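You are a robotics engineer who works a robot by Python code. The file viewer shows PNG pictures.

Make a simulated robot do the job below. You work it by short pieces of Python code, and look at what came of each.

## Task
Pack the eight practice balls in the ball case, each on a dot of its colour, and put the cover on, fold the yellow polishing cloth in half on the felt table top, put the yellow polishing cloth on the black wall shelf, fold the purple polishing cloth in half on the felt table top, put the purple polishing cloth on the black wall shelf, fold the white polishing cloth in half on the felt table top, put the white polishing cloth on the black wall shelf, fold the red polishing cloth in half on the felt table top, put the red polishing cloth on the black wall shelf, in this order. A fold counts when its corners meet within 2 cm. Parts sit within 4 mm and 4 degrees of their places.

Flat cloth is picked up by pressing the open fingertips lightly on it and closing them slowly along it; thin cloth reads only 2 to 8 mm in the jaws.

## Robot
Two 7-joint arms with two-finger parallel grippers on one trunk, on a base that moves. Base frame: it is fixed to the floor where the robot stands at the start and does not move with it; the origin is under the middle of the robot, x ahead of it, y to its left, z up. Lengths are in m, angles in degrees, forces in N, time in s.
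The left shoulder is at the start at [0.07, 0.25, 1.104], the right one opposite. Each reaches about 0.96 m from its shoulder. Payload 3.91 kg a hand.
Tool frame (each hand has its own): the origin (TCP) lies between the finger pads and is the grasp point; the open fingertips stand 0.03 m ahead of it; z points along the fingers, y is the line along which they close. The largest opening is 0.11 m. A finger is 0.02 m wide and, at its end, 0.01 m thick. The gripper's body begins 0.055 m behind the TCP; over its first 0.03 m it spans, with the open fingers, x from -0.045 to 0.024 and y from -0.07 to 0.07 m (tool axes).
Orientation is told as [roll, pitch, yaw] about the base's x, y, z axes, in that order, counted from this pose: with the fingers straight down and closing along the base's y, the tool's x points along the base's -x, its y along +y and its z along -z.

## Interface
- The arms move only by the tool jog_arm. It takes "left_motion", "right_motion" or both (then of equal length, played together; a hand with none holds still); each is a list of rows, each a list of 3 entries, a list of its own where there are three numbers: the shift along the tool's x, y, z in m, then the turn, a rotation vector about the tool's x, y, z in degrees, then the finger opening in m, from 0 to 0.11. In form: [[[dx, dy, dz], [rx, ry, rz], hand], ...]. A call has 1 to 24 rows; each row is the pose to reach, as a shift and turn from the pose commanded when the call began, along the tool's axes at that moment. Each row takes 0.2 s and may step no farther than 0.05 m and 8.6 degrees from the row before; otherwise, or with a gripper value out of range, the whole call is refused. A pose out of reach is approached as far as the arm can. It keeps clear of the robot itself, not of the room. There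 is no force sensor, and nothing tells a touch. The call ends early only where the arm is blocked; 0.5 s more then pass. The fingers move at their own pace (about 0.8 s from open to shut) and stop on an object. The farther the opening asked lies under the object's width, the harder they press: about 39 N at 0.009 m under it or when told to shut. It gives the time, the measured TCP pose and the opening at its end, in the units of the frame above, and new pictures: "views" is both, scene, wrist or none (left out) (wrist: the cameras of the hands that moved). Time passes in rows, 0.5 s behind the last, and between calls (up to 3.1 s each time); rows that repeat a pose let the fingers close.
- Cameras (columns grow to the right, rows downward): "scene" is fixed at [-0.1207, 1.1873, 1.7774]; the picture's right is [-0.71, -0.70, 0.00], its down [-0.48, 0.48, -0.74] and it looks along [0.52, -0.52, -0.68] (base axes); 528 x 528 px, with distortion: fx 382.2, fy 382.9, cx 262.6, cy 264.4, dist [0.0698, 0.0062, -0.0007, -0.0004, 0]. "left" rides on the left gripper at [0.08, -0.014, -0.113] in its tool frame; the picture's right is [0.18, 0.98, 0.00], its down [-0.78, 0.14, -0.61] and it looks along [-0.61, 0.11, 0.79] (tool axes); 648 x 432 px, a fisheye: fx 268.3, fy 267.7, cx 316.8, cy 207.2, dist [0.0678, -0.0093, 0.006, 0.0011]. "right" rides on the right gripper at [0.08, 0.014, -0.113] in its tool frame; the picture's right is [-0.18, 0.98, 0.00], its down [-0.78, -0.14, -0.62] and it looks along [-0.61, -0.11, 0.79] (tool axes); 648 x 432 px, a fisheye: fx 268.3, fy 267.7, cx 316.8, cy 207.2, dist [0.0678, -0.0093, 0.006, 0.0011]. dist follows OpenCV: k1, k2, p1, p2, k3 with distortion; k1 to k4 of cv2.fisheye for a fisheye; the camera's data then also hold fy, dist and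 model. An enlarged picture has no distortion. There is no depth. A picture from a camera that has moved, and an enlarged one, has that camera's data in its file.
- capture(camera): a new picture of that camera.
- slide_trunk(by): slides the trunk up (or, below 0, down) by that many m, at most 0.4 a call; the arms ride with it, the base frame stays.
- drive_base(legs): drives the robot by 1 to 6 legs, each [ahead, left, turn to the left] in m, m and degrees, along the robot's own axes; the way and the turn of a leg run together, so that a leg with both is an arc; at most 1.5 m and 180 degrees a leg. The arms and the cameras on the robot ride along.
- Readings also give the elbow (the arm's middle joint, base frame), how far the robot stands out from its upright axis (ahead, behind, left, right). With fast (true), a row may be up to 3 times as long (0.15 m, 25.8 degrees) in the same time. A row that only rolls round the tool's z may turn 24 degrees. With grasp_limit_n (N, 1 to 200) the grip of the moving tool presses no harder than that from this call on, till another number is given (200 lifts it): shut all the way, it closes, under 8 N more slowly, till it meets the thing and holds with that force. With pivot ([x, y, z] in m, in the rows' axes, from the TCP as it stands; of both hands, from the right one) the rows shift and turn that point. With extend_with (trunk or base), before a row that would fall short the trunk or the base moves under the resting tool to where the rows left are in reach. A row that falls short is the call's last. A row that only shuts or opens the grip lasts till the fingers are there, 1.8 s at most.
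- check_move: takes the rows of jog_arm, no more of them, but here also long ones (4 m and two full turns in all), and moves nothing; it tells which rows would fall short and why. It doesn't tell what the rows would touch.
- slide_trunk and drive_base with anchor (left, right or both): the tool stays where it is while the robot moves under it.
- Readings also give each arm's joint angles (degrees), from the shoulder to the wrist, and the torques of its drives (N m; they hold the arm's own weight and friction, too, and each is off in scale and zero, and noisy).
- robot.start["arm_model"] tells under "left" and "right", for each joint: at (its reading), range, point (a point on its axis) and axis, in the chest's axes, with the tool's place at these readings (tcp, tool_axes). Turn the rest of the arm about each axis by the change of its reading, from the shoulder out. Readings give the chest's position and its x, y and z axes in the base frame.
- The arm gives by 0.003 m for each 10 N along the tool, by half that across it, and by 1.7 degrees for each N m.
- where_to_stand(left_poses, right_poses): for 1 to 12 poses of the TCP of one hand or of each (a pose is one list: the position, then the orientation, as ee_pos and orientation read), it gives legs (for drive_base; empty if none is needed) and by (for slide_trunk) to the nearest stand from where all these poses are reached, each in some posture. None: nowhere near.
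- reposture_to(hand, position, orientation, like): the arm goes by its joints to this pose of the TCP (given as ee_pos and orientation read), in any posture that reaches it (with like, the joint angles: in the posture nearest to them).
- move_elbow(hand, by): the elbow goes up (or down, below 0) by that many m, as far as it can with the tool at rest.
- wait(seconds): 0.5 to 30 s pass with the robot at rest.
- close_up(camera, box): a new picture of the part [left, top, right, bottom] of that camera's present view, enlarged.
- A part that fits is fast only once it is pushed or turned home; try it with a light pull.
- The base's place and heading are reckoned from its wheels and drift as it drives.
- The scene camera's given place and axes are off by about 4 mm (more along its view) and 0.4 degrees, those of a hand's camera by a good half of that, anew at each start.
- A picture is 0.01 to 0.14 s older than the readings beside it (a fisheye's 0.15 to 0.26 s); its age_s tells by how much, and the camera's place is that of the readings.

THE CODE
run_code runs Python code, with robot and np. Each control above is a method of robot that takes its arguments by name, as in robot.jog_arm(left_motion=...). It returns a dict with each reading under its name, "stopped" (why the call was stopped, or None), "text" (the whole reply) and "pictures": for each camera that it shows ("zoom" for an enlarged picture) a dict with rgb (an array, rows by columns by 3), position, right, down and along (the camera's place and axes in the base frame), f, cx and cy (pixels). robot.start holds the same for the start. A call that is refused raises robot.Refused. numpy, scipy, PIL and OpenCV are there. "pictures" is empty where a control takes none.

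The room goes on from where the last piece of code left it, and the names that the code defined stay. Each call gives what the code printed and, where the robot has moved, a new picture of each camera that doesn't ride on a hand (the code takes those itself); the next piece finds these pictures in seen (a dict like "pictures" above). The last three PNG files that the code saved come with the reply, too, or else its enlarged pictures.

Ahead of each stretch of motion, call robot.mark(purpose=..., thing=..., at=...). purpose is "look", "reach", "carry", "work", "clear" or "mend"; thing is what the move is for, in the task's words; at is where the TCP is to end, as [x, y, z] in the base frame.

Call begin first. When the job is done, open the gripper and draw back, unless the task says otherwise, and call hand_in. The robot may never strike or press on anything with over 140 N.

Request:
begin()

```text
The code runs in /workdir/runs/start0.
time_s: 0.0
left_ee_pos: [0.2709, 0.4222, 1.3884]
left_orientation: [0.0, 0.0, 0.0]
left_finger_gap: 0.1102
left_joint angles: [25.6, 143.8, 9.6, 96.6, 149.9, -115.2, 12.9]
left_joint torques: [1.97, 11.02, 4.59, -5.43, -0.16, -0.09, -0.11]
left_elbow: [-0.0538, 0.4856, 1.4081]
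right_ee_pos: [0.346, 0.0089, 1.4084]
right_orientation: [0.0, 0.1, 0.0]
right_finger_gap: 0.1101
right_joint angles: [144.7, 12.6, -80.4, 78.4, -36.7, 115.1, -96.5]
right_joint torques: [14.67, 2.7, 3.81, -5.88, -0.04, -0.07, -0.05]
right_elbow: [0.2968, -0.3199, 1.4258]
trunk travel left (down, up): [-0.539, 0.401]
robot x, y, heading: [0.0001, -0.002, -0.2]
stands out: [0.392, 0.29, 0.564, 0.392]
chest position: [0.0029, 0.0001, 1.1039]
chest axes: [[1.0, 0.0, -0.0019], [0.0, 1.0, -0.0012], [0.0019, 0.0012, 1.0]]
at 0 s; pictures: scene
```

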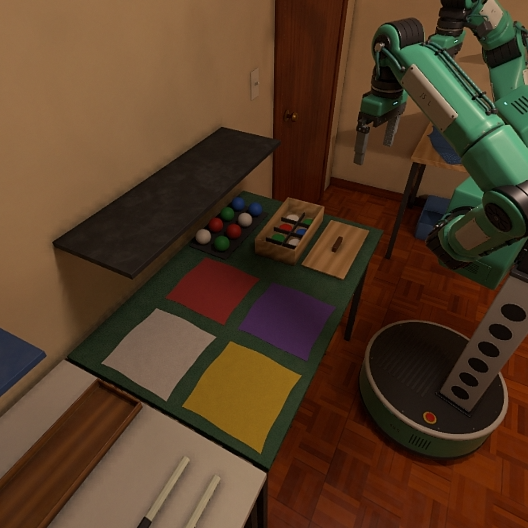

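```python
import json
print(robot.start.keys())
for k,v in robot.start.items():
    if k not in('pictures',): print(k, v)
p=robot.start['pictures']['scene']
print({k:v for k,v in p.items() if k!='rgb'})
from PIL import Image
def save(p,name,s=1):
    im=Image.fromarray(p['rgb'])
    if s!=1: im=im.resize((int(im.width*s),int(im.height*s)),Image.LANCZOS)
    im.save(name)
z=robot.close_up(camera='scene',box=[180,170,380,300])
print({k:v for k,v in z['pictures']['zoom'].items() if k!='rgb'}, z['pictures']['zoom']['rgb'].shape)
save(z['pictures']['zoom'],'z1.png')
l=robot.capture(camera='left'); r=robot.capture(camera='right')
save(l['pictures']['left'],'l.png');save(r['pictures']['right'],'r.png')
print({k:v for k,v in l['pictures']['left'].items() if k!='rgb'})
```

```text
dict_keys(['stopped', 'text', 'time_s', 'left_ee_pos', 'left_orientation', 'left_finger_gap', 'left_joint angles', 'left_joint torques', 'left_elbow', 'right_ee_pos', 'right_orientation', 'right_finger_gap', 'right_joint angles', 'right_joint torques', 'right_elbow', 'trunk travel left (down, up)', 'robot x, y, heading', 'stands out', 'chest position', 'chest axes', 'pictures', 'arm_model'])
stopped None
text time_s: 0.0
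left_ee_pos: [0.2709, 0.4222, 1.3884]
left_orientation: [0.0, 0.0, 0.0]
left_finger_gap: 0.1102
left_joint angles: [25.6, 143.8, 9.6, 96.6, 149.9, -115.2, 12.9]
left_joint torques: [1.97, 11.02, 4.59, -5.43, -0.16, -0.09, -0.11]
left_elbow: [-0.0538, 0.4856, 1.4081]
right_ee_pos: [0.346, 0.0089, 1.4084]
right_orientation: [0.0, 0.1, 0.0]
right_finger_gap: 0.1101
right_joint angles: [144.7, 12.6, -80.4, 78.4, -36.7, 115.1, -96.5]
right_joint torques: [14.67, 2.7, 3.81, -5.88, -0.04, -0.07, -0.05]
right_elbow: [0.2968, -0.3199, 1.4258]
trunk travel left (down, up): [-0.539, 0.401]
robot x, y, heading: [0.0001, -0.002, -0.2]
stands out: [0.392, 0.29, 0.564, 0.392]
chest position: [0.0029, 0.0001, 1.1039]
chest axes: [[1.0, 0.0, -0.0019], [0.0, 1.0, -0.0012], [0.0019, 0.0012, 1.0]]
time_s 0.0
left_ee_pos [0.2709, 0.4222, 1.3884]
left_orientation [0.0, 0.0, 0.0]
left_finger_gap 0.1102
left_joint angles [25.6, 143.8, 9.6, 96.6, 149.9, -115.2, 12.9]
left_joint torques [1.97, 11.02, 4.59, -5.43, -0.16, -0.09, -0.11]
left_elbow [-0.0538, 0.4856, 1.4081]
right_ee_pos [0.346, 0.0089, 1.4084]
right_orientation [0.0, 0.1, 0.0]
right_finger_gap 0.1101
right_joint angles [144.7, 12.6, -80.4, 78.4, -36.7, 115.1, -96.5]
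right_joint torques [14.67, 2.7, 3.81, -5.88, -0.04, -0.07, -0.05]
right_elbow [0.2968, -0.3199, 1.4258]
trunk travel left (down, up) [-0.539, 0.401]
robot x, y, heading [0.0001, -0.002, -0.2]
stands out [0.392, 0.29, 0.564, 0.392]
chest position [0.0029, 0.0001, 1.1039]
chest axes [[1.0, 0.0, -0.0019], [0.0, 1.0, -0.0012], [0.0019, 0.0012, 1.0]]
arm_model {'left': {'at': [25.55, 143.84, 9.62, 96.59, 149.89, -115.23, 12.89], 'range': [[-66.0, 170.0], [-23.0, 147.0], [-147.0, 147.0], [2.0, 144.0], [-164.0, 164.0], [-115.0, 115.0], [-172.0, 172.0]], 'point': [[0.0679, 0.173, 0.0007], [0.0679, 0.2486, 0.0008], [0.026, 0.3193, 0.0882], [-0.055, 0.4816, 0.3025], [0.0443, 0.469, 0.3689], [0.2658, 0.4181, 0.4767], [0.266, 0.4182, 0.4217]], 'axis': [[0.0, -1.0, -0.0012], [0.9014, -0.0005, 0.433], [0.3496, -0.5891, -0.7285], [0.4026, 0.7966, -0.451], [-0.8805, 0.2024, -0.4286], [-0.2228, -0.9749, -0.0026], [-0.0031, -0.002, 1.0]], 'slides': [False, False, False, False, False, False, False], 'tcp': [0.2664, 0.4185, 0.2867], 'tool_axes': [[-1.0, -0.0004, -0.0031], [-0.0004, 1.0, 0.002], [0.0031, 0.002, -1.0]]}, 'right': {'at': [144.67, 12.56, -80.41, 78.42, -36.71, 115.14, -96.49], 'range': [[-66.0, 170.0], [-23.0, 147.0], [-147.0, 147.0], [2.0, 144.0], [-164.0, 164.0], [-115.0, 115.0], [-172.0, 172.0]], 'point': [[0.0679, -0.1758, 0.0002], [0.0679, -0.2514, 0.0001], [0.1355, -0.2776, 0.0958], [0.2929, -0.3195, 0.3244], [0.3159, -0.2213, 0.3895], [0.3412, 0.0048, 0.4969], [0.3414, 0.0049, 0.4419]], 'axis': [[0.0, -1.0, -0.0012], [0.8169, 0.0007, -0.5767], [0.5629, -0.2185, 0.7971], [-0.8264, -0.1633, 0.5388], [0.1008, 0.8986, 0.4269], [-0.9937, 0.1125, -0.0021], [0.0024, 0.0021, -1.0]], 'slides': [False, False, False, False, False, False, False], 'tcp': [0.3417, 0.0052, 0.3069], 'tool_axes':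 [[-1.0, -0.0005, -0.0024], [-0.0005, 1.0, 0.0021], [0.0024, 0.0021, -1.0]]}}
{'position': array([-0.1207,  1.1873,  1.7774]), 'right': array([-0.7128, -0.7013,  0.    ]), 'down': array([-0.4752,  0.4829, -0.7355]), 'along': array([ 0.5158, -0.5243, -0.6775]), 'f': 382.2, 'cx': 262.6, 'cy': 264.4, 'fy': 382.9, 'dist': array([ 0.0698,  0.0062, -0.0007, -0.0004,  0.    ]), 'model': 'radial', 'age_s': 0.111}
{'position': array([-0.1207,  1.1873,  1.7774]), 'right': array([-0.7128, -0.7013,  0.    ]), 'down': array([-0.4752,  0.4829, -0.7355]), 'along': array([ 0.5158, -0.5243, -0.6775]), 'f': 1014.5, 'cx': 218.3, 'cy': 341.3, 'age_s': 0.111} (528, 528, 3)
{'position': array([0.1922, 0.4083, 1.5023]), 'right': array([-1.789e-01,  9.838e-01,  4.000e-04]), 'down': array([0.7758, 0.1408, 0.6151]), 'along': array([ 0.6051,  0.1104, -0.7885]), 'f': 268.3, 'cx': 316.8, 'cy': 207.2, 'fy': 267.7, 'dist': array([ 0.0678, -0.0093,  0.006 ,  0.0011]), 'model': 'fisheye', 'age_s': 0.206}
at 0 s; pictures: z1.png, l.png, r.png
```

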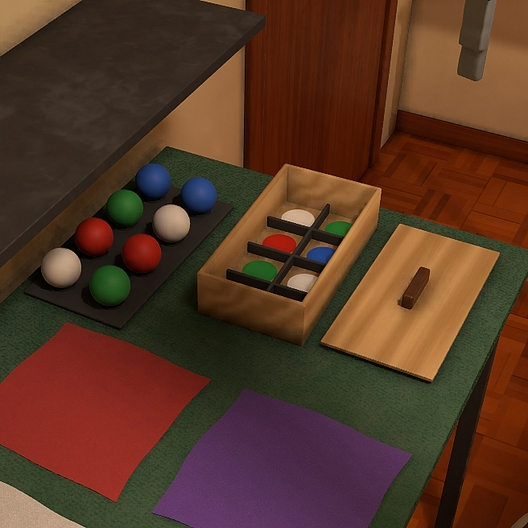

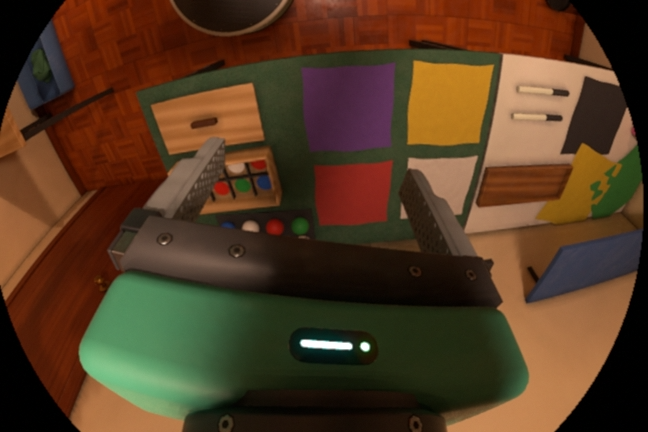

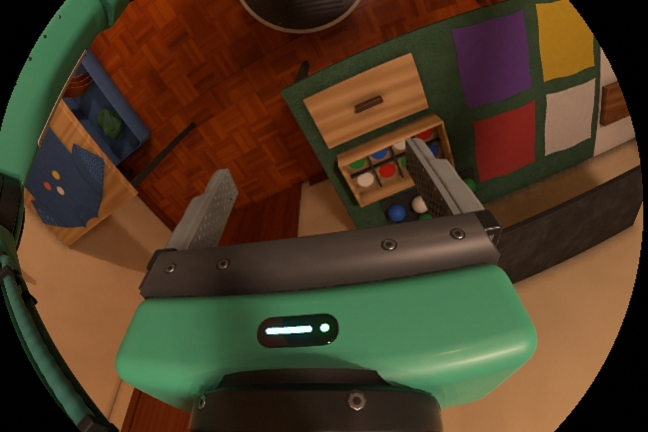

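```python
import cv2
from scipy.spatial.transform import Rotation as Rot
from scipy.optimize import least_squares
np.set_printoptions(precision=4,suppress=True,linewidth=150)
def Kof(p): return np.array([[p['f'],0,p['cx']],[0,p.get('fy',p['f']),p['cy']],[0,0,1.]])
def Rof(p):
    M=np.array([p['right'],p['down'],p['along']],float)
    U,S,Vt=np.linalg.svd(M); return U@Vt
def rays(p,uv):
    uv=np.array(uv,float).reshape(-1,1,2)
    m=p.get('model')
    if m=='fisheye': n=cv2.fisheye.undistortPoints(uv,Kof(p),np.array(p['dist'],float))
    elif m=='radial': n=cv2.undistortPoints(uv,Kof(p),np.array(p['dist'],float))
    else: n=cv2.undistortPoints(uv,Kof(p),None)
    n=n.reshape(-1,2); d=np.c_[n,np.ones(len(n))]@Rof(p)
    return d/np.linalg.norm(d,axis=1,keepdims=True)
def proj(p,X):
    X=np.array(X,float).reshape(-1,3); c=(X-p['position'])@Rof(p).T
    m=p.get('model')
    if m=='fisheye':
        r=np.hypot(c[:,0],c[:,1]); th=np.arctan2(r,c[:,2]); k=p['dist']
        td=th*(1+k[0]*th**2+k[1]*th**4+k[2]*th**6+k[3]*th**8)
        s=td/np.maximum(r,1e-9)
        return np.c_[p['f']*c[:,0]*s+p['cx'],p['fy']*c[:,1]*s+p['cy']]
    d=np.array(p['dist'],float) if m=='radial' else np.zeros(5)
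    return cv2.projectPoints(c,np.zeros(3),np.zeros(3),Kof(p),d)[0].reshape(-1,2)
def onz(p,uv,z):
    d=rays(p,uv); o=np.array(p['position'])
    return o+d*((z-o[2])/d[:,2])[:,None]
def tri(*obs):
    A=np.zeros((3,3));b=np.zeros(3);L=[]
    for p,uv in obs:
        d=rays(p,uv)[0];o=np.array(p['position']);M=np.eye(3)-np.outer(d,d);A+=M;b+=M@o;L.append((M,o))
    X=np.linalg.solve(A,b)
    return X,[round(float(np.linalg.norm(M@(X-o))),4) for M,o in L]
def zoom(cam,box,name=None,s=1):
    p=robot.close_up(camera=cam,box=[int(b) for b in box])['pictures']['zoom']
    if name: save(p,name,s)
    return p
S0=robot.start['pictures']['scene'];L0=l['pictures']['left'];R0=r['pictures']['right']
Sz1=z['pictures']['zoom']
Sa=zoom('scene',[245,190,365,290],'a.png',2)
La=zoom('left',[135,70,325,250],'b.png',1.5)
Ra=zoom('right',[290,40,480,230],'c.png',1.5)
for p in (Sa,La,Ra): print(p['rgb'].shape,{k:v for k,v in p.items() if k!='rgb'})
```

```text
(528, 528, 3) {'position': array([-0.1207,  1.1873,  1.7774]), 'right': array([-0.7128, -0.7013,  0.    ]), 'down': array([-0.4752,  0.4829, -0.7355]), 'along': array([ 0.5158, -0.5243, -0.6775]), 'f': 1688.8, 'cx': 77.8, 'cy': 371.1, 'age_s': 0.111}
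(648, 648, 3) {'position': array([0.1922, 0.4083, 1.5023]), 'right': array([-0.1789,  0.9838,  0.0004]), 'down': array([0.7758, 0.1408, 0.6151]), 'along': array([ 0.6051,  0.1104, -0.7885]), 'f': 737.4, 'cx': 623.5, 'cy': 491.8, 'age_s': 0.206}
(648, 648, 3) {'position': array([0.2671, 0.0237, 1.5228]), 'right': array([ 0.177 ,  0.9842, -0.0014]), 'down': array([ 0.7767, -0.1388,  0.6144]), 'along': array([ 0.6045, -0.1098, -0.789 ]), 'f': 732.5, 'cx': 83.1, 'cy': 578.4, 'age_s': 0.24}
at 0 s; pictures: a.png, b.png, c.png
```

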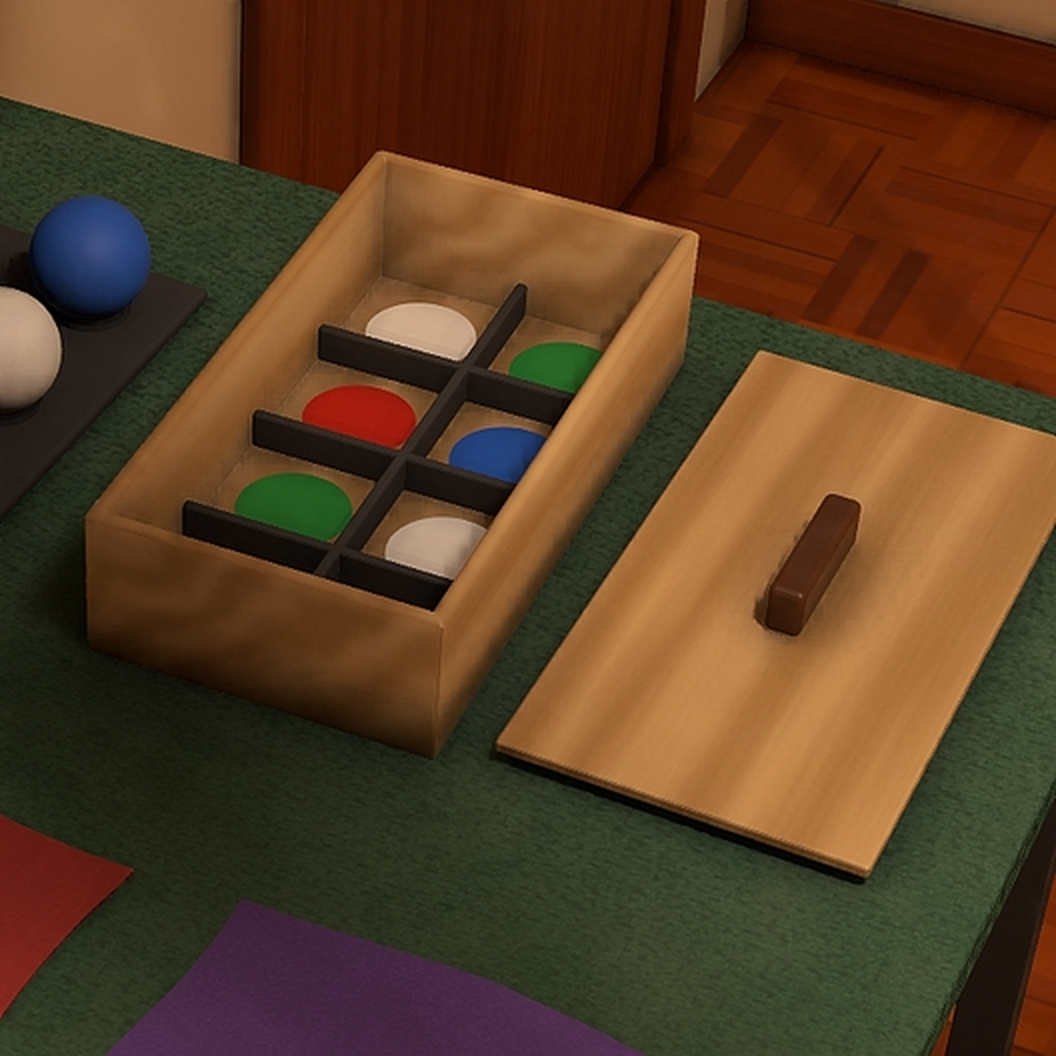

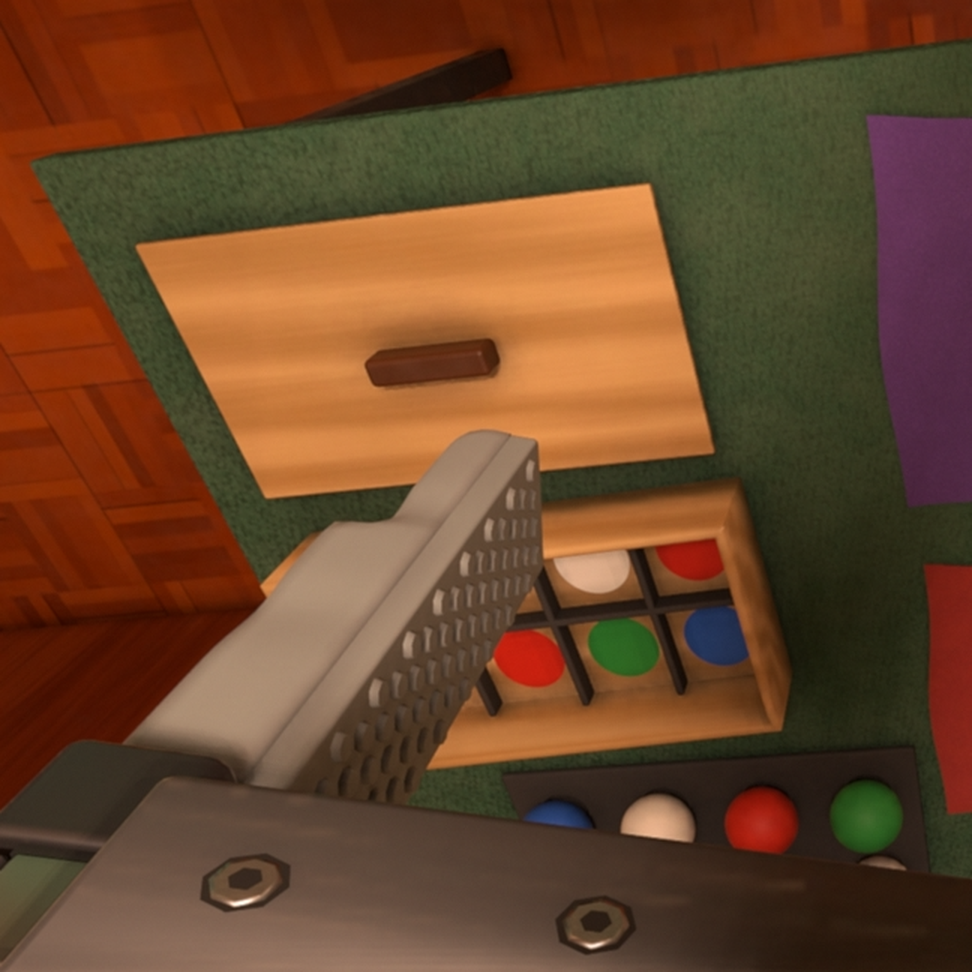

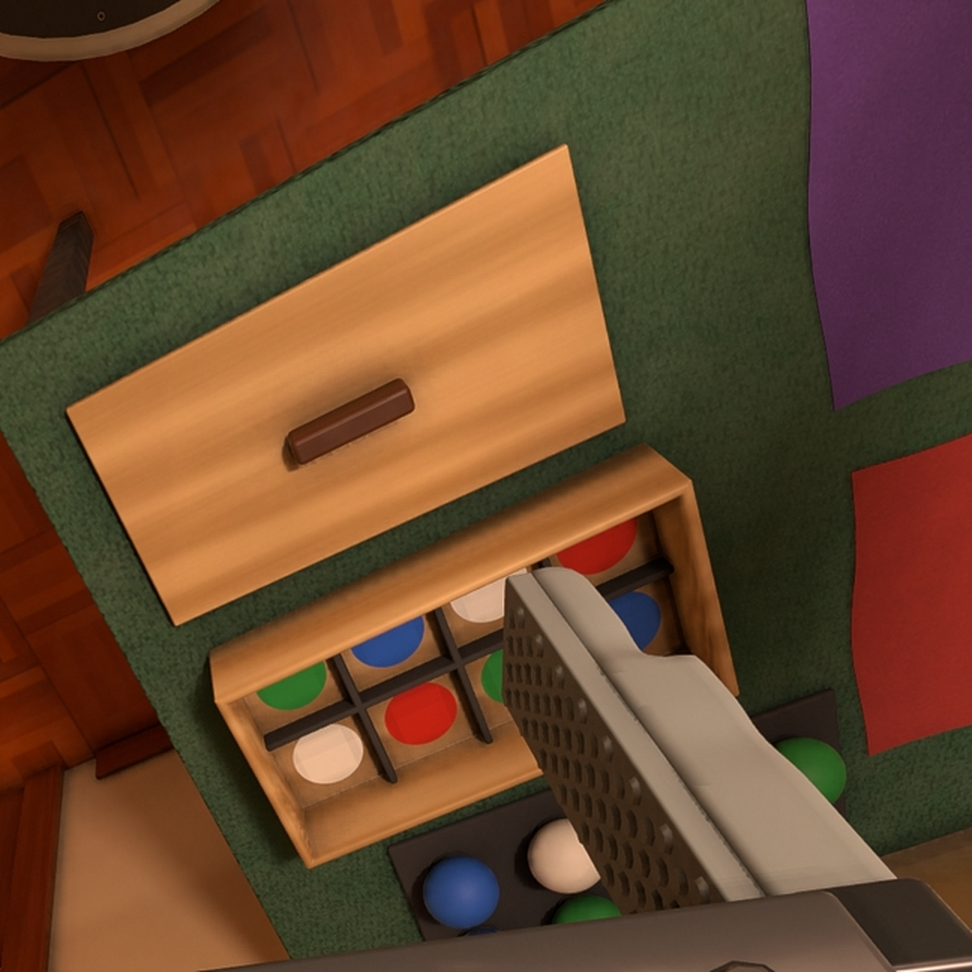

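```python
def U(uv,s): return (np.array(uv,float)+.5)/s-.5
a=lambda *uv:(Sa,U(uv,2)); b=lambda *uv:(La,U(uv,1.5)); c=lambda *uv:(Ra,U(uv,1.5))
print('cover')
print('far+y',tri(a(497,745),b(714,452),c(625,420)))
print('near+y',tri(a(870,870),b(650,184),c(567,145)))
print('far-y',tri(a(760,350),b(266,497),c(176,625)))
print('near-y',tri(b(137,245),c(67,410)))
print('case')
print('far-y',tri(a(382,151),c(310,866)))
print('near-y',tri(a(698,233),c(216,700)))
print('near+y',tri(a(442,622),c(692,482),b(725,527)))
print('far+y',tri(a(86,516),c(738,693),b(783,730)))
print('near+y bottom',tri(a(434,757),c(648,445),b(738,481)))
print('dots white',tri(a(420,333),c(328,754)),'red',tri(a(360,417),c(420,713),b(529,657)),'green',tri(a(293,507),b(623,647)))
print('purple corner',tri(a(242,900),b(908,506),c(836,410)))
print('red corner',tri(a(134,871),b(925,564),c(853,471)))
print('blue ball',tri(a(90,256),c(461,892)))
Sb=zoom('scene',[182,180,272,270],'a.png',2)
Sc=zoom('scene',[90,240,350,470],'b.png',2)
Sd=zoom('scene',[40,90,300,300],'c.png',2)
```

```text
cover
far+y (array([0.5326, 0.3103, 0.7744]), [0.0028, 0.0039, 0.0024])
near+y (array([0.3691, 0.2624, 0.777 ]), [0.0031, 0.0051, 0.0029])
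far-y (array([ 0.6238, -0.0013,  0.7769]), [0.0043, 0.0043, 0.0021])
near-y (array([ 0.4632, -0.0519,  0.7641]), [0.0011, 0.0011])
case
far-y (array([0.8145, 0.0725, 0.8434]), [0.0025, 0.0025])
near-y (array([0.6554, 0.0188, 0.8437]), [0.003, 0.003])
near+y (array([0.5532, 0.3288, 0.8429]), [0.0037, 0.0027, 0.0049])
far+y (array([0.7147, 0.3822, 0.8403]), [0.0033, 0.0033, 0.0043])
near+y bottom (array([0.5537, 0.3286, 0.7676]), [0.0014, 0.0015, 0.0025])
dots white (array([0.7594, 0.1003, 0.7735]), [0.0027, 0.0027]) red (array([0.7335, 0.1753, 0.7721]), [0.0042, 0.0025, 0.0043]) green (array([0.7046, 0.2541, 0.78  ]), [0.0024, 0.0024])
purple corner (array([0.5535, 0.4504, 0.7648]), [0.0024, 0.0038, 0.0024])
red corner (array([0.5977, 0.4704, 0.7652]), [0.0025, 0.004, 0.0027])
blue ball (array([0.8969, 0.1989, 0.8026]), [0.002, 0.002])
at 0 s; pictures: a.png, b.png, c.png
```

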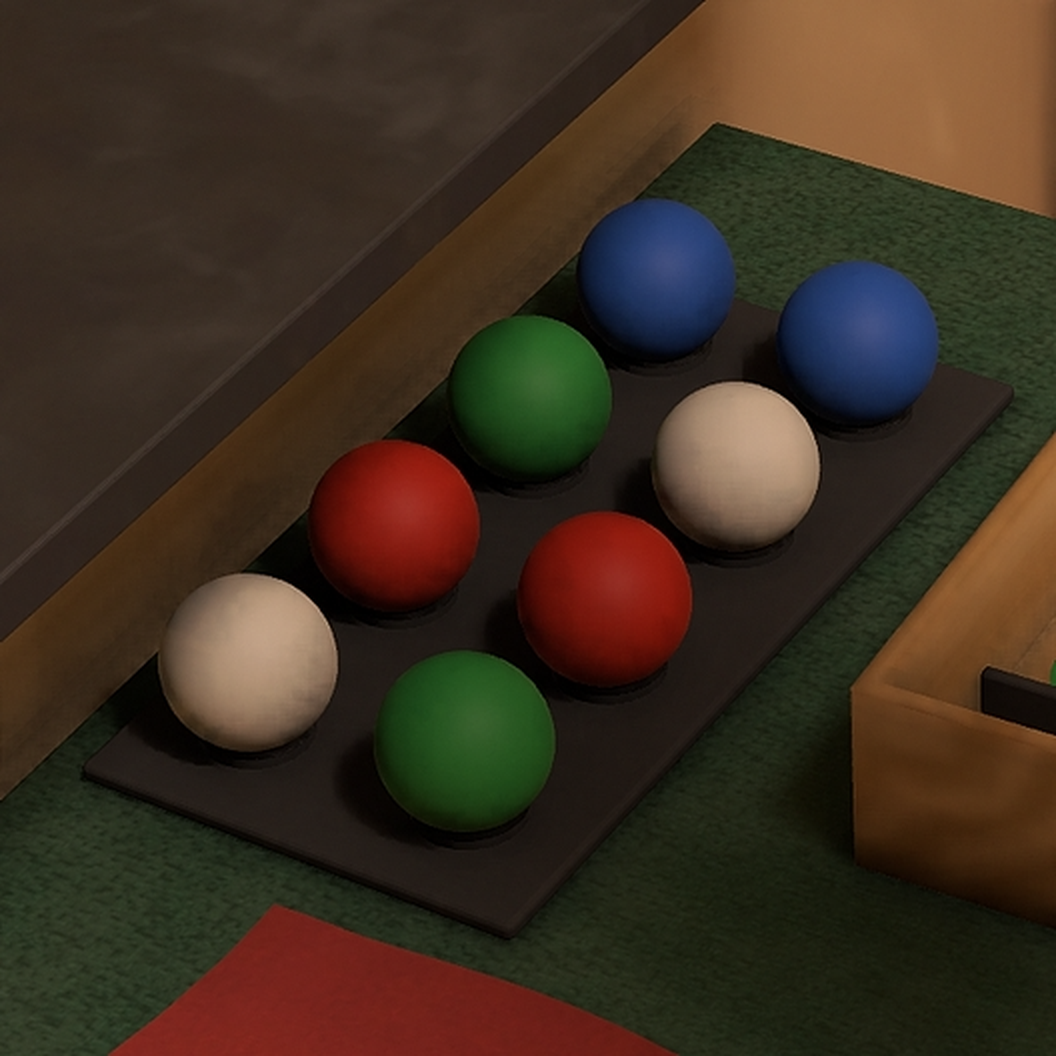

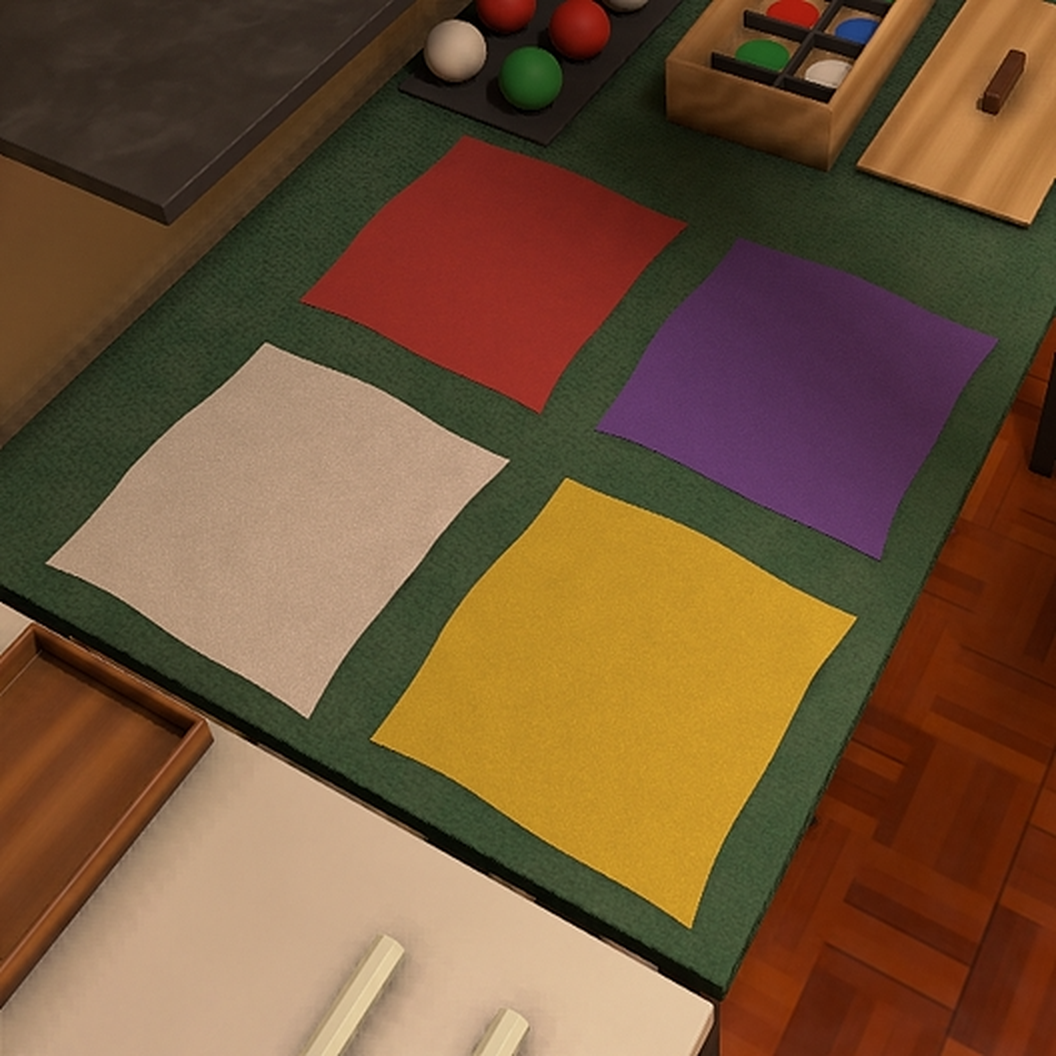

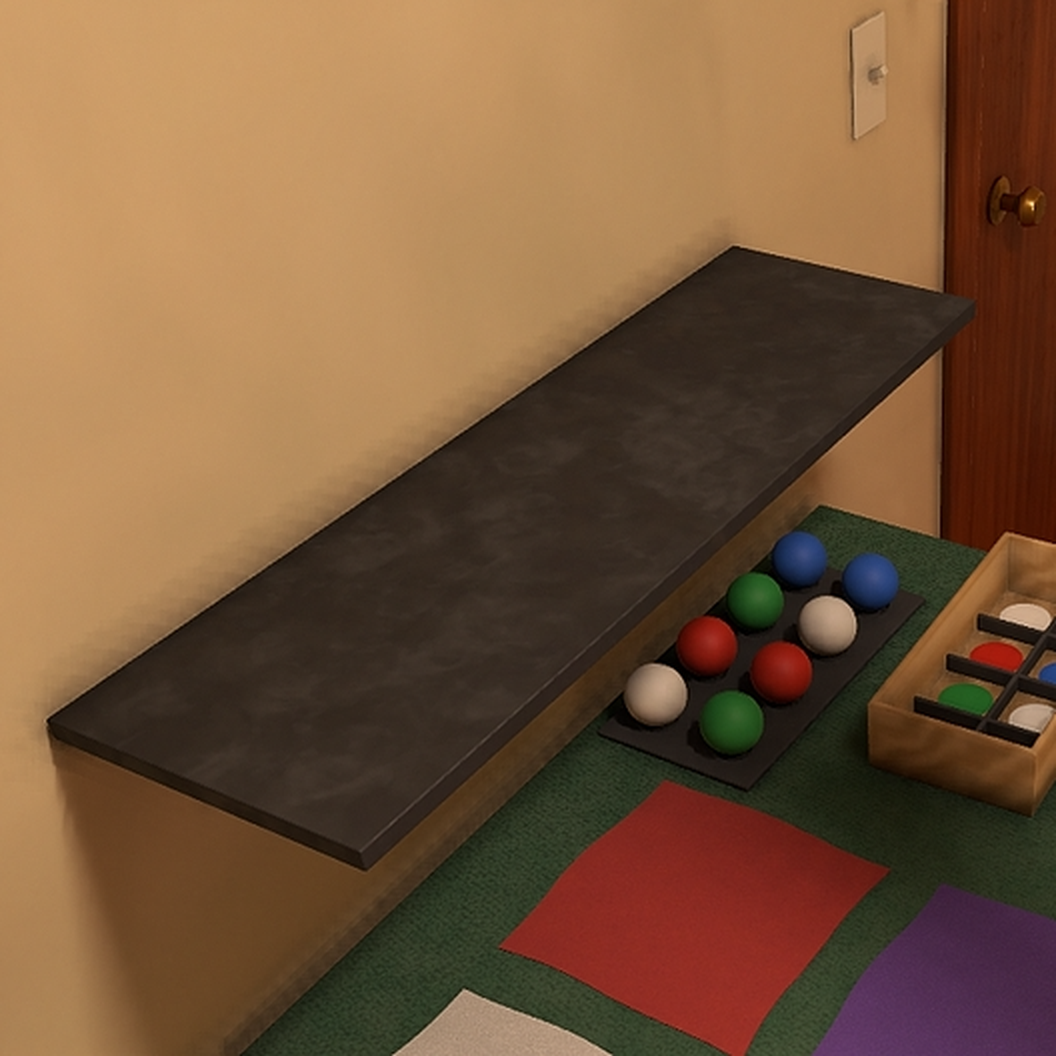

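```python
ZT=0.764
ballpx={'B2':(657,280),'B1':(858,343),'G2':(530,398),'W1':(736,466),'R2':(395,525),'R1':(605,599),'W2':(249,662),'G1':(465,741)}
for k,v in ballpx.items(): print(k,onz(Sb,U(v,2),0.802))
print('radius', 90/2/Sb['f']*np.linalg.norm(onz(Sb,U((465,741),2),0.802)-Sb['position']))
cl={'red':[(464,136),(687,225),(541,413),(301,301)],'purple':[(739,238),(998,340),(880,559),(596,430)],'white':[(265,343),(510,460),(308,717),(47,564)],'yellow':[(567,478),(857,618),(692,928),(370,739)]}
for k,v in cl.items():
    P=onz(Sc,U(v,2),ZT); print(k,P[:,:2].tolist(),np.linalg.norm(P-np.roll(P,1,0),axis=1))
print('table near-left',onz(Sc,U((724,992),2),ZT),'edge',onz(Sc,U((1050,325),2),ZT),'left edge',onz(Sc,U((0,585),2),ZT))
print('table far right',onz(Sb,U((717,123),2),ZT),'far edge',onz(Sb,U((0,800),2),ZT),onz(Sc,U((0,447),2),ZT))
print('table near right',onz(La,U((33,160),1.5),ZT))
for zz in (1.0,1.05,1.1,1.15,1.2):
    print(zz,onz(Sd,U([(48,720),(364,852),(975,301),(734,246)],2),zz)[:,:2].tolist())
Rb=zoom('right',[440,130,648,320],'a.png',1.5)
Lb=zoom('left',[290,40,510,260],'b.png',1.5)
Rc=zoom('right',[440,0,648,200],'c.png',1.5)
```

```text
B2 [[0.9847 0.2225 0.802 ]]
B1 [[0.8992 0.198  0.802 ]]
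G2 [[0.9609 0.3091 0.802 ]]
W1 [[0.875  0.2847 0.802 ]]
R2 [[0.9365 0.3956 0.802 ]]
R1 [[0.8504 0.3718 0.802 ]]
W2 [[0.9121 0.4825 0.802 ]]
G1 [[0.826  0.4583 0.802 ]]
radius 0.030851325911693355
red [[0.8426171800480764, 0.5335628314126898], [0.601562088590879, 0.4684248273350483], [0.5333872364485533, 0.7053454275828708], [0.7750465483846738, 0.7707198914944011]] [0.2466 0.2497 0.2465 0.2503]
purple [[0.5561548736663371, 0.44718959303982264], [0.3154350447742944, 0.38122428567999533], [0.24858096871085436, 0.6183433113658139], [0.48881172887795343, 0.6856814117964353]] [0.2478 0.2496 0.2464 0.2495]
white [[0.7567185592946117, 0.8201246316893482], [0.5155415287664791, 0.7535273054955789], [0.4487783110190141, 0.9926152174923901], [0.6892355880538336, 1.0579932010747768]] [0.2473 0.2502 0.2482 0.2492]
yellow [[0.4705042765702677, 0.7334604409430758], [0.2286607035621517, 0.6683992350575604], [0.1611105228860674, 0.9067846508021732], [0.4053001472535307, 0.9723222773237883]] [0.2476 0.2504 0.2478 0.2528]
table near-left [[0.1209 0.9198 0.764 ]] edge [[0.2938 0.3362 0.764 ]] left edge [[0.6975 1.0913 0.764 ]]
table far right [[1.0962 0.0874 0.764 ]] far edge [[0.9539 0.5647 0.764 ]] [[0.8151 1.0305 0.764 ]]
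table near right [[ 0.4221 -0.1011  0.764 ]]
1.0 [[1.0123757151374533, 0.9745590337174094], [0.7100781715669272, 0.8821308703384145], [0.9985158449365978, -0.06712624138809353], [1.300826975735103, 0.023983769118349763]]
1.05 [[0.9394997365461581, 0.9882418846488855], [0.656645050164372, 0.9017584191975339], [0.9265312909787513, 0.013554633411758], [1.2093986906994003, 0.09880472556816011]]
1.1 [[0.8666237579548632, 1.0019247355803615], [0.603211928761817, 0.921385968056653], [0.8545467370209048, 0.09423550821160975], [1.1179704056636977, 0.17362568201797046]]
1.15 [[0.7937477793635686, 1.0156075865118377], [0.5497788073592619, 0.9410135169157722], [0.7825621830630586, 0.17491638301146106], [1.0265421206279954, 0.2484466384677806]]
1.2 [[0.7208718007722738, 1.0292904374433138], [0.4963456859567068, 0.9606410657748914], [0.7105776291052118, 0.25559725781131293], [0.935113835592293, 0.32326759491759083]]
at 0 s; pictures: a.png, b.png, c.png
```

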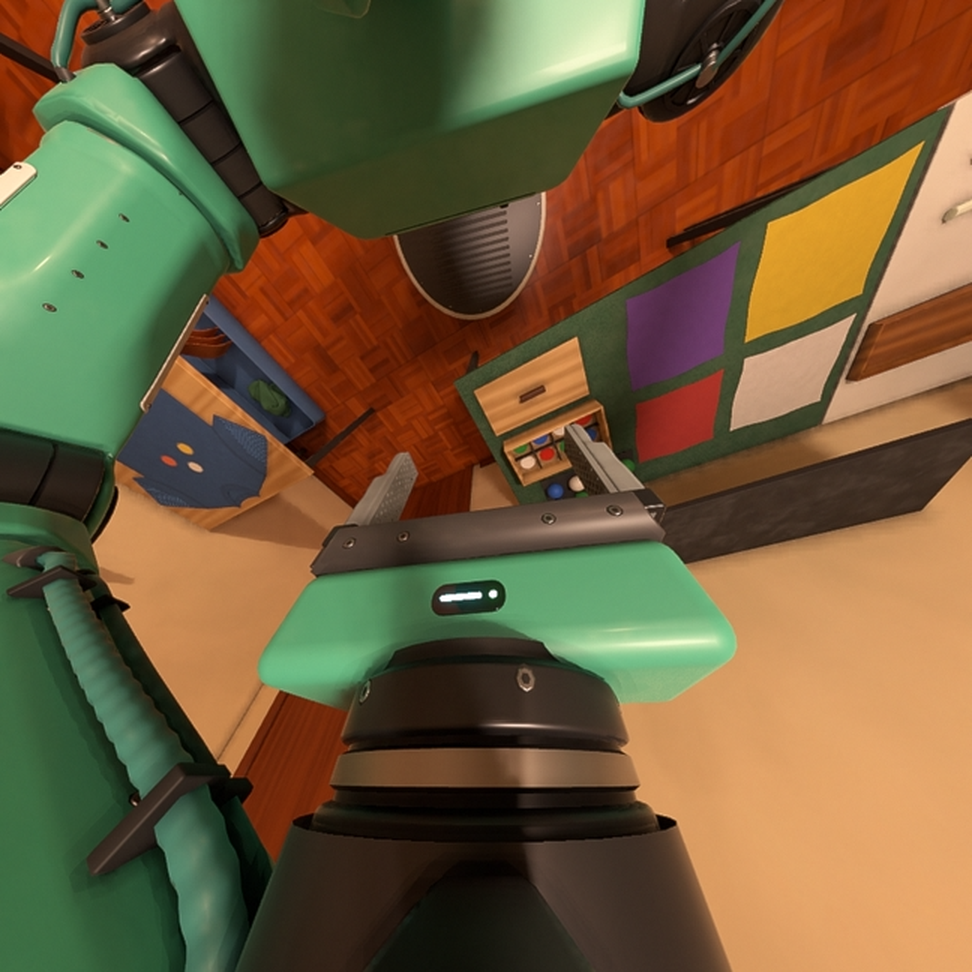

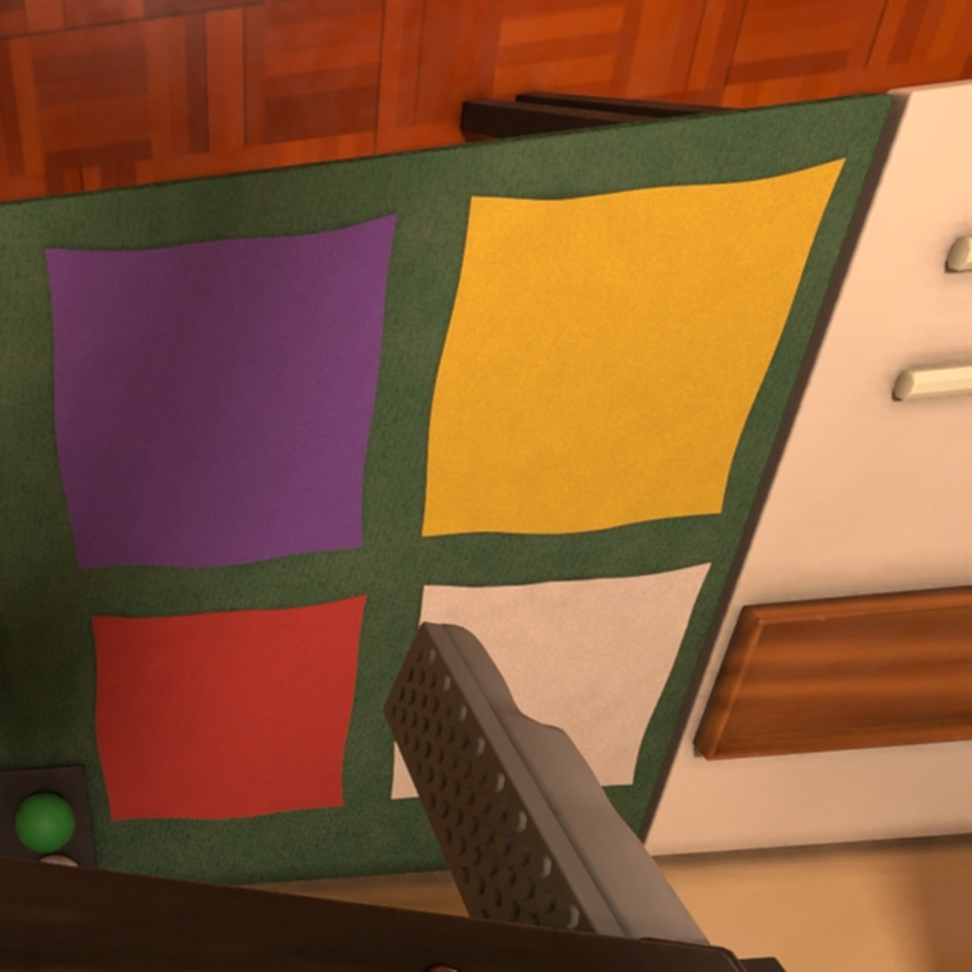

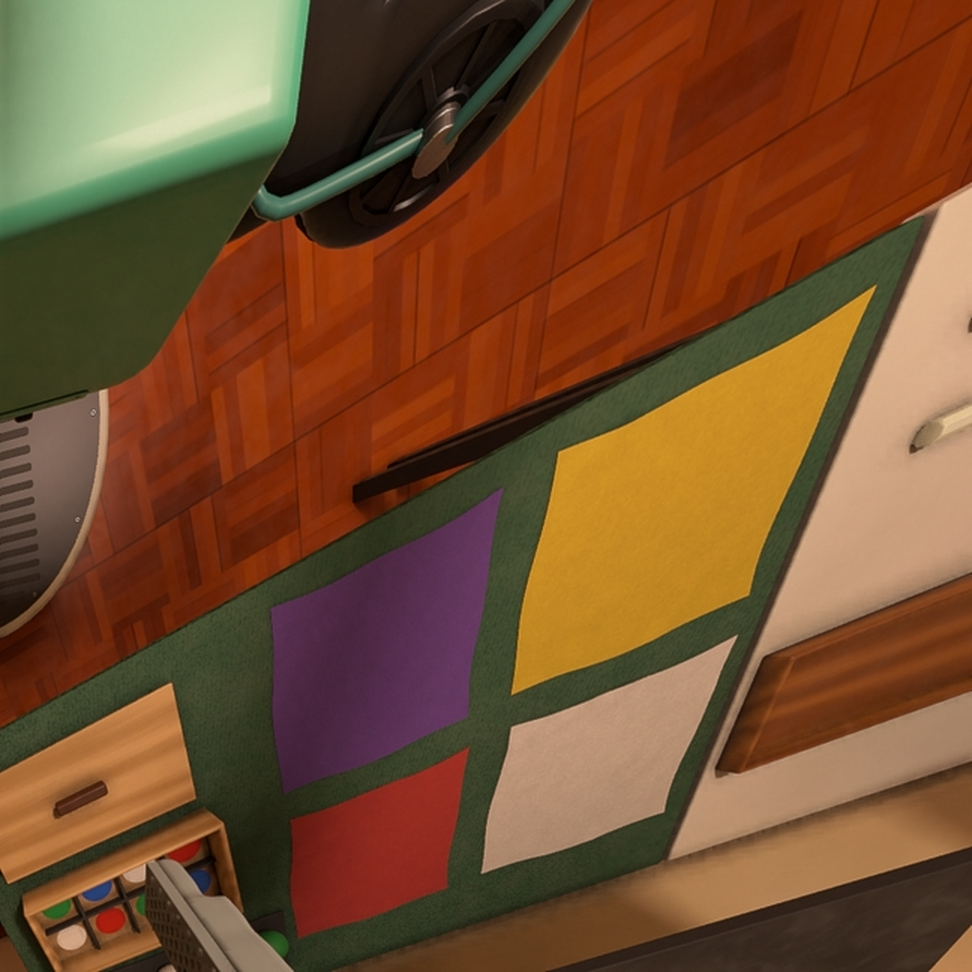

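```python
X,e=tri((Sd,U((48,720),2)),(Rb,U((924,509),1.5))); print(X,e)
ZS=X[2]
TH=np.radians(16.5); Ut=np.array([np.cos(TH),np.sin(TH),0]);Vt=np.array([-np.sin(TH),np.cos(TH),0])
def T(P): P=np.array(P,float).reshape(-1,3); return np.c_[P@Ut,P@Vt,P[:,2]]
def W(u,v,z): return u*Ut+v*Vt+np.array([0,0,z])
sh=onz(Sd,U([(48,720),(364,852),(975,301),(734,246)],2),ZS); print(sh,T(sh))
print('front edge from right cam',T(onz(Rb,U([(665,513),(970,421)],1.5),ZS-0.018)))
print('balls',T([onz(Sb,U(v,2),0.802)[0] for v in ballpx.values()]))
for k,v in cl.items(): print(k,T(onz(Sc,U(v,2),ZT))[:,:2].tolist())
print('table',T([[0.1209,0.9198,0.764],[0.4221,-0.1011,0.764],[1.0962,0.0874,0.764],[0.8151,1.0305,0.764]]))
print('case',T([[0.8145,0.0725,0.8434],[0.6554,0.0188,0.8437],[0.5532,0.3288,0.8429],[0.7147,0.3822,0.8403]]))
print('cover',T([[0.5326,0.3103,0.7744],[0.3691,0.2624,0.777],[0.6238,-0.0013,0.7769],[0.4632,-0.0519,0.7641]]))
Se=zoom('scene',[300,0,528,230],'a.png',2)
Sf=zoom('scene',[290,200,528,480],'b.png',2)
```

```text
[0.8352 1.0077 1.1202] [0.0011, 0.0011]
[[0.8372 1.0075 1.1202]
 [0.5816 0.9293 1.1202]
 [0.8254 0.1269 1.1202]
 [1.081  0.2039 1.1202]] [[ 1.0888  0.7282  1.1202]
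 [ 0.8216  0.7259  1.1202]
 [ 0.8275 -0.1128  1.1202]
 [ 1.0944 -0.1115  1.1202]]
front edge from right cam [[0.8423 0.1737 1.1022]
 [0.8301 0.6996 1.1022]]
balls [[ 1.0074 -0.0663  0.802 ]
 [ 0.9184 -0.0656  0.802 ]
 [ 1.0091  0.0234  0.802 ]
 [ 0.9198  0.0244  0.802 ]
 [ 1.0103  0.1133  0.802 ]
 [ 0.9209  0.115   0.802 ]
 [ 1.0116  0.2036  0.802 ]
 [ 0.9221  0.2048  0.802 ]]
red [[0.9594580126539571, 0.2722743637058359], [0.7098294410929022, 0.27828210479911997], [0.7117511333839649, 0.5248089560448919], [0.9620262016856532, 0.5188563294192456]]
purple [[0.6602609749296229, 0.2708176888811466], [0.41071889290553615, 0.27593697554774094], [0.4139633272355466, 0.5222789603460419], [0.6634263748116592, 0.5186148377901141]]
white [[0.9584846683621285, 0.5714319994533406], [0.7083247093395633, 0.576075146269416], [0.712215454340307, 0.8242791329624778], [0.9613389874971591, 0.818671277423548]]
yellow [[0.6594428056765939, 0.5696259112265736], [0.409080034308948, 0.5759312288015471], [0.4120167040079004, 0.8236851577717711], [0.6647642264890887, 0.8171703271192703]]
table [[ 0.3772  0.8476  0.764 ]
 [ 0.376  -0.2168  0.764 ]
 [ 1.0759 -0.2275  0.764 ]
 [ 1.0742  0.7566  0.764 ]]
case [[ 0.8015 -0.1618  0.8434]
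 [ 0.6337 -0.1681  0.8437]
 [ 0.6238  0.1581  0.8429]
 [ 0.7938  0.1635  0.8403]]
cover [[ 0.5988  0.1463  0.7744]
 [ 0.4284  0.1468  0.777 ]
 [ 0.5977 -0.1784  0.7769]
 [ 0.4294 -0.1813  0.7641]]
at 0 s; pictures: a.png, b.png
```

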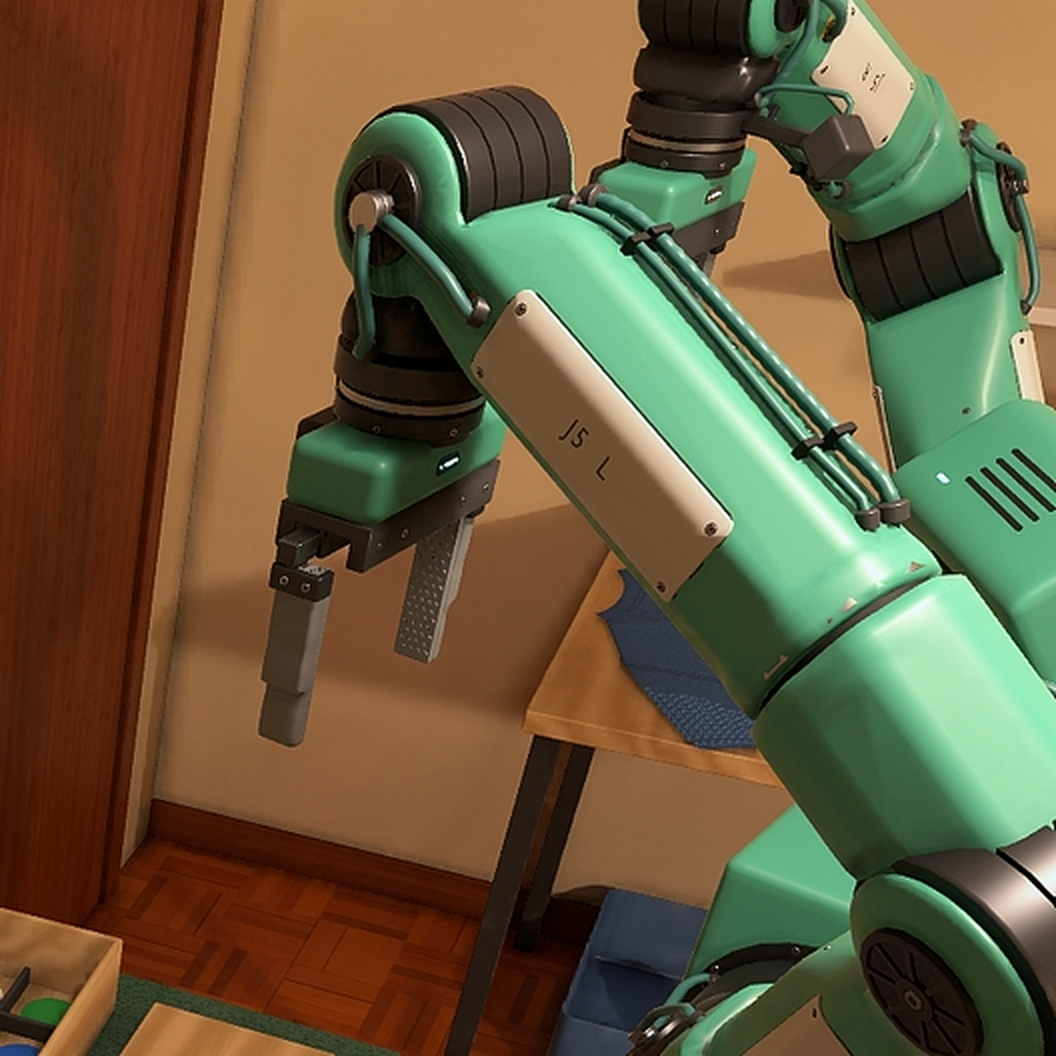

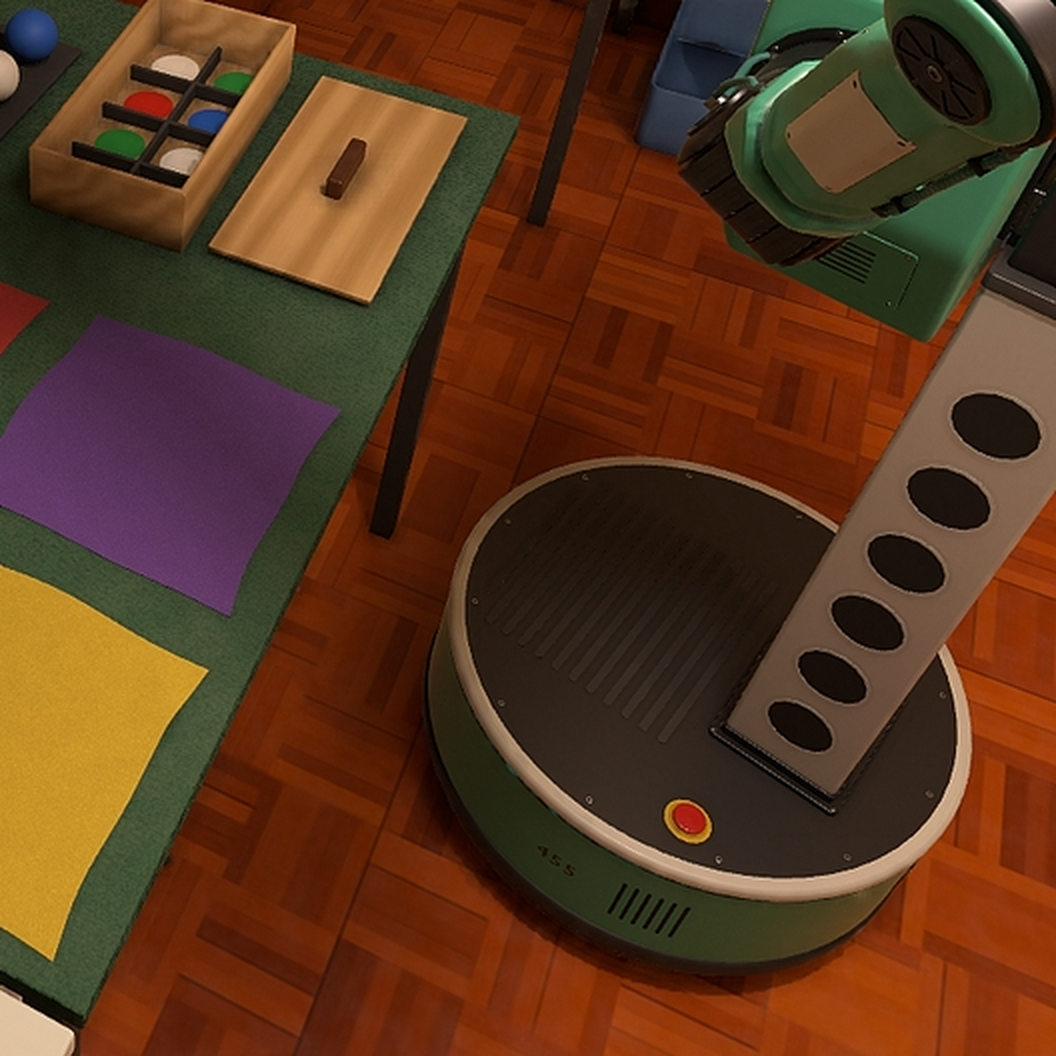

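```python
AM=robot.start['arm_model']
def fk_chest(side,q):
    m=AM[side]; R=np.eye(3); t=np.zeros(3); pts=[];axs=[]
    for i in range(7):
        p=np.array(m['point'][i]);ax=np.array(m['axis'][i]);ax=ax/np.linalg.norm(ax)
        pts.append(R@p+t);axs.append(R@ax)
        Ri=Rot.from_rotvec(ax*np.radians(q[i]-m['at'][i])).as_matrix()
        t=t+R@(p-Ri@p);R=R@Ri
    return R@np.array(m['tcp'])+t,R@np.array(m['tool_axes']).T,np.array(pts),np.array(axs)
def fk(side,q,ch):
    cp,cR=ch; p,R,pts,axs=fk_chest(side,q)
    return cR@p+cp,cR@R,pts@cR.T+cp,axs@cR.T
def chest_of(st): return np.array(st['chest position']),np.array(st['chest axes']).T
R00=np.diag([-1.,1,-1])
def ori2R(o): return Rot.from_euler('xyz',o,degrees=True).as_matrix()@R00
def R2ori(R): return Rot.from_matrix(R@R00.T).as_euler('xyz',degrees=True)
st=robot.start
for s in('left','right'):
    p,R,pts,axs=fk(s,st[s+'_joint angles'],chest_of(st)); print(p,R2ori(R),pts[3], np.linalg.norm(pts[3]-pts[1]),np.linalg.norm(pts[5]-pts[3]),np.linalg.norm(p-pts[5]))
    print(fk_chest(s,np.zeros(7)))
def Rt(yaw,tilt=0,tiltdir=0):
    # yaw: about vertical, in table axes; tilt: fingers point towards table heading tiltdir
    a=TH+np.radians(tiltdir); ax=np.array([np.sin(a),-np.cos(a),0])
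    return Rot.from_rotvec(ax*np.radians(tilt)).as_matrix()@Rot.from_euler('z',TH+np.radians(yaw)).as_matrix()@R00
print(Rt(180,30))
Sg=zoom('scene',[345,85,415,170],'a.png',2)
```

```text
[0.2697 0.4191 1.3895] [-0.0087 -0.1262  0.0215] [-0.0517  0.4823  1.4057] 0.40052061308355136 0.37052795818433576 0.19000184816758564
(array([ 0.0698,  0.2498, -0.9592]), array([[-1.    , -0.0002,  0.0019],
       [-0.0003,  1.    ,  0.0014],
       [-0.0019,  0.0014, -1.    ]]), array([[ 0.0679,  0.173 ,  0.0007],
       [ 0.0679,  0.2486,  0.0008],
       [ 0.0682,  0.2487, -0.1192],
       [ 0.0887,  0.249 , -0.3992],
       [ 0.0689,  0.2492, -0.5177],
       [ 0.0694,  0.2495, -0.7692],
       [ 0.0696,  0.2496, -0.8242]]), array([[ 0.    , -1.    , -0.0012],
       [ 1.    ,  0.    ,  0.0019],
       [-0.0019, -0.0013,  1.    ],
       [ 0.0001, -1.    , -0.0012],
       [-0.002 , -0.0013,  1.    ],
       [ 0.0001, -1.    , -0.0013],
       [-0.0019, -0.0014,  1.    ]]))
[0.3451 0.0055 1.4106] [ 0.1471 -0.0531  0.0168] [ 0.2962 -0.3193  1.4282] 0.40054182091937185 0.3704861837499815 0.1900015586945728
(array([ 0.0697, -0.2502, -0.9599]), array([[-1.    ,  0.0001,  0.0019],
       [ 0.0001,  1.    ,  0.0012],
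       [-0.0019,  0.0012, -1.    ]]), array([[ 0.0679, -0.1758,  0.0002],
       [ 0.0679, -0.2514,  0.0001],
       [ 0.0681, -0.2512, -0.1199],
       [ 0.0887, -0.2509, -0.3999],
       [ 0.0689, -0.2508, -0.5183],
       [ 0.0694, -0.2505, -0.7699],
       [ 0.0695, -0.2504, -0.8249]]), array([[ 0.    , -1.    , -0.0012],
       [-1.    ,  0.    , -0.0019],
       [ 0.0019,  0.0011, -1.    ],
       [-0.0001, -1.    , -0.0011],
       [ 0.002 ,  0.0011, -1.    ],
       [-0.0001, -1.    , -0.0012],
       [ 0.0019,  0.0012, -1.    ]]))
[[ 0.8304  0.284   0.4794]
 [ 0.246  -0.9588  0.142 ]
 [ 0.5    -0.     -0.866 ]]
at 0 s; pictures: a.png
```

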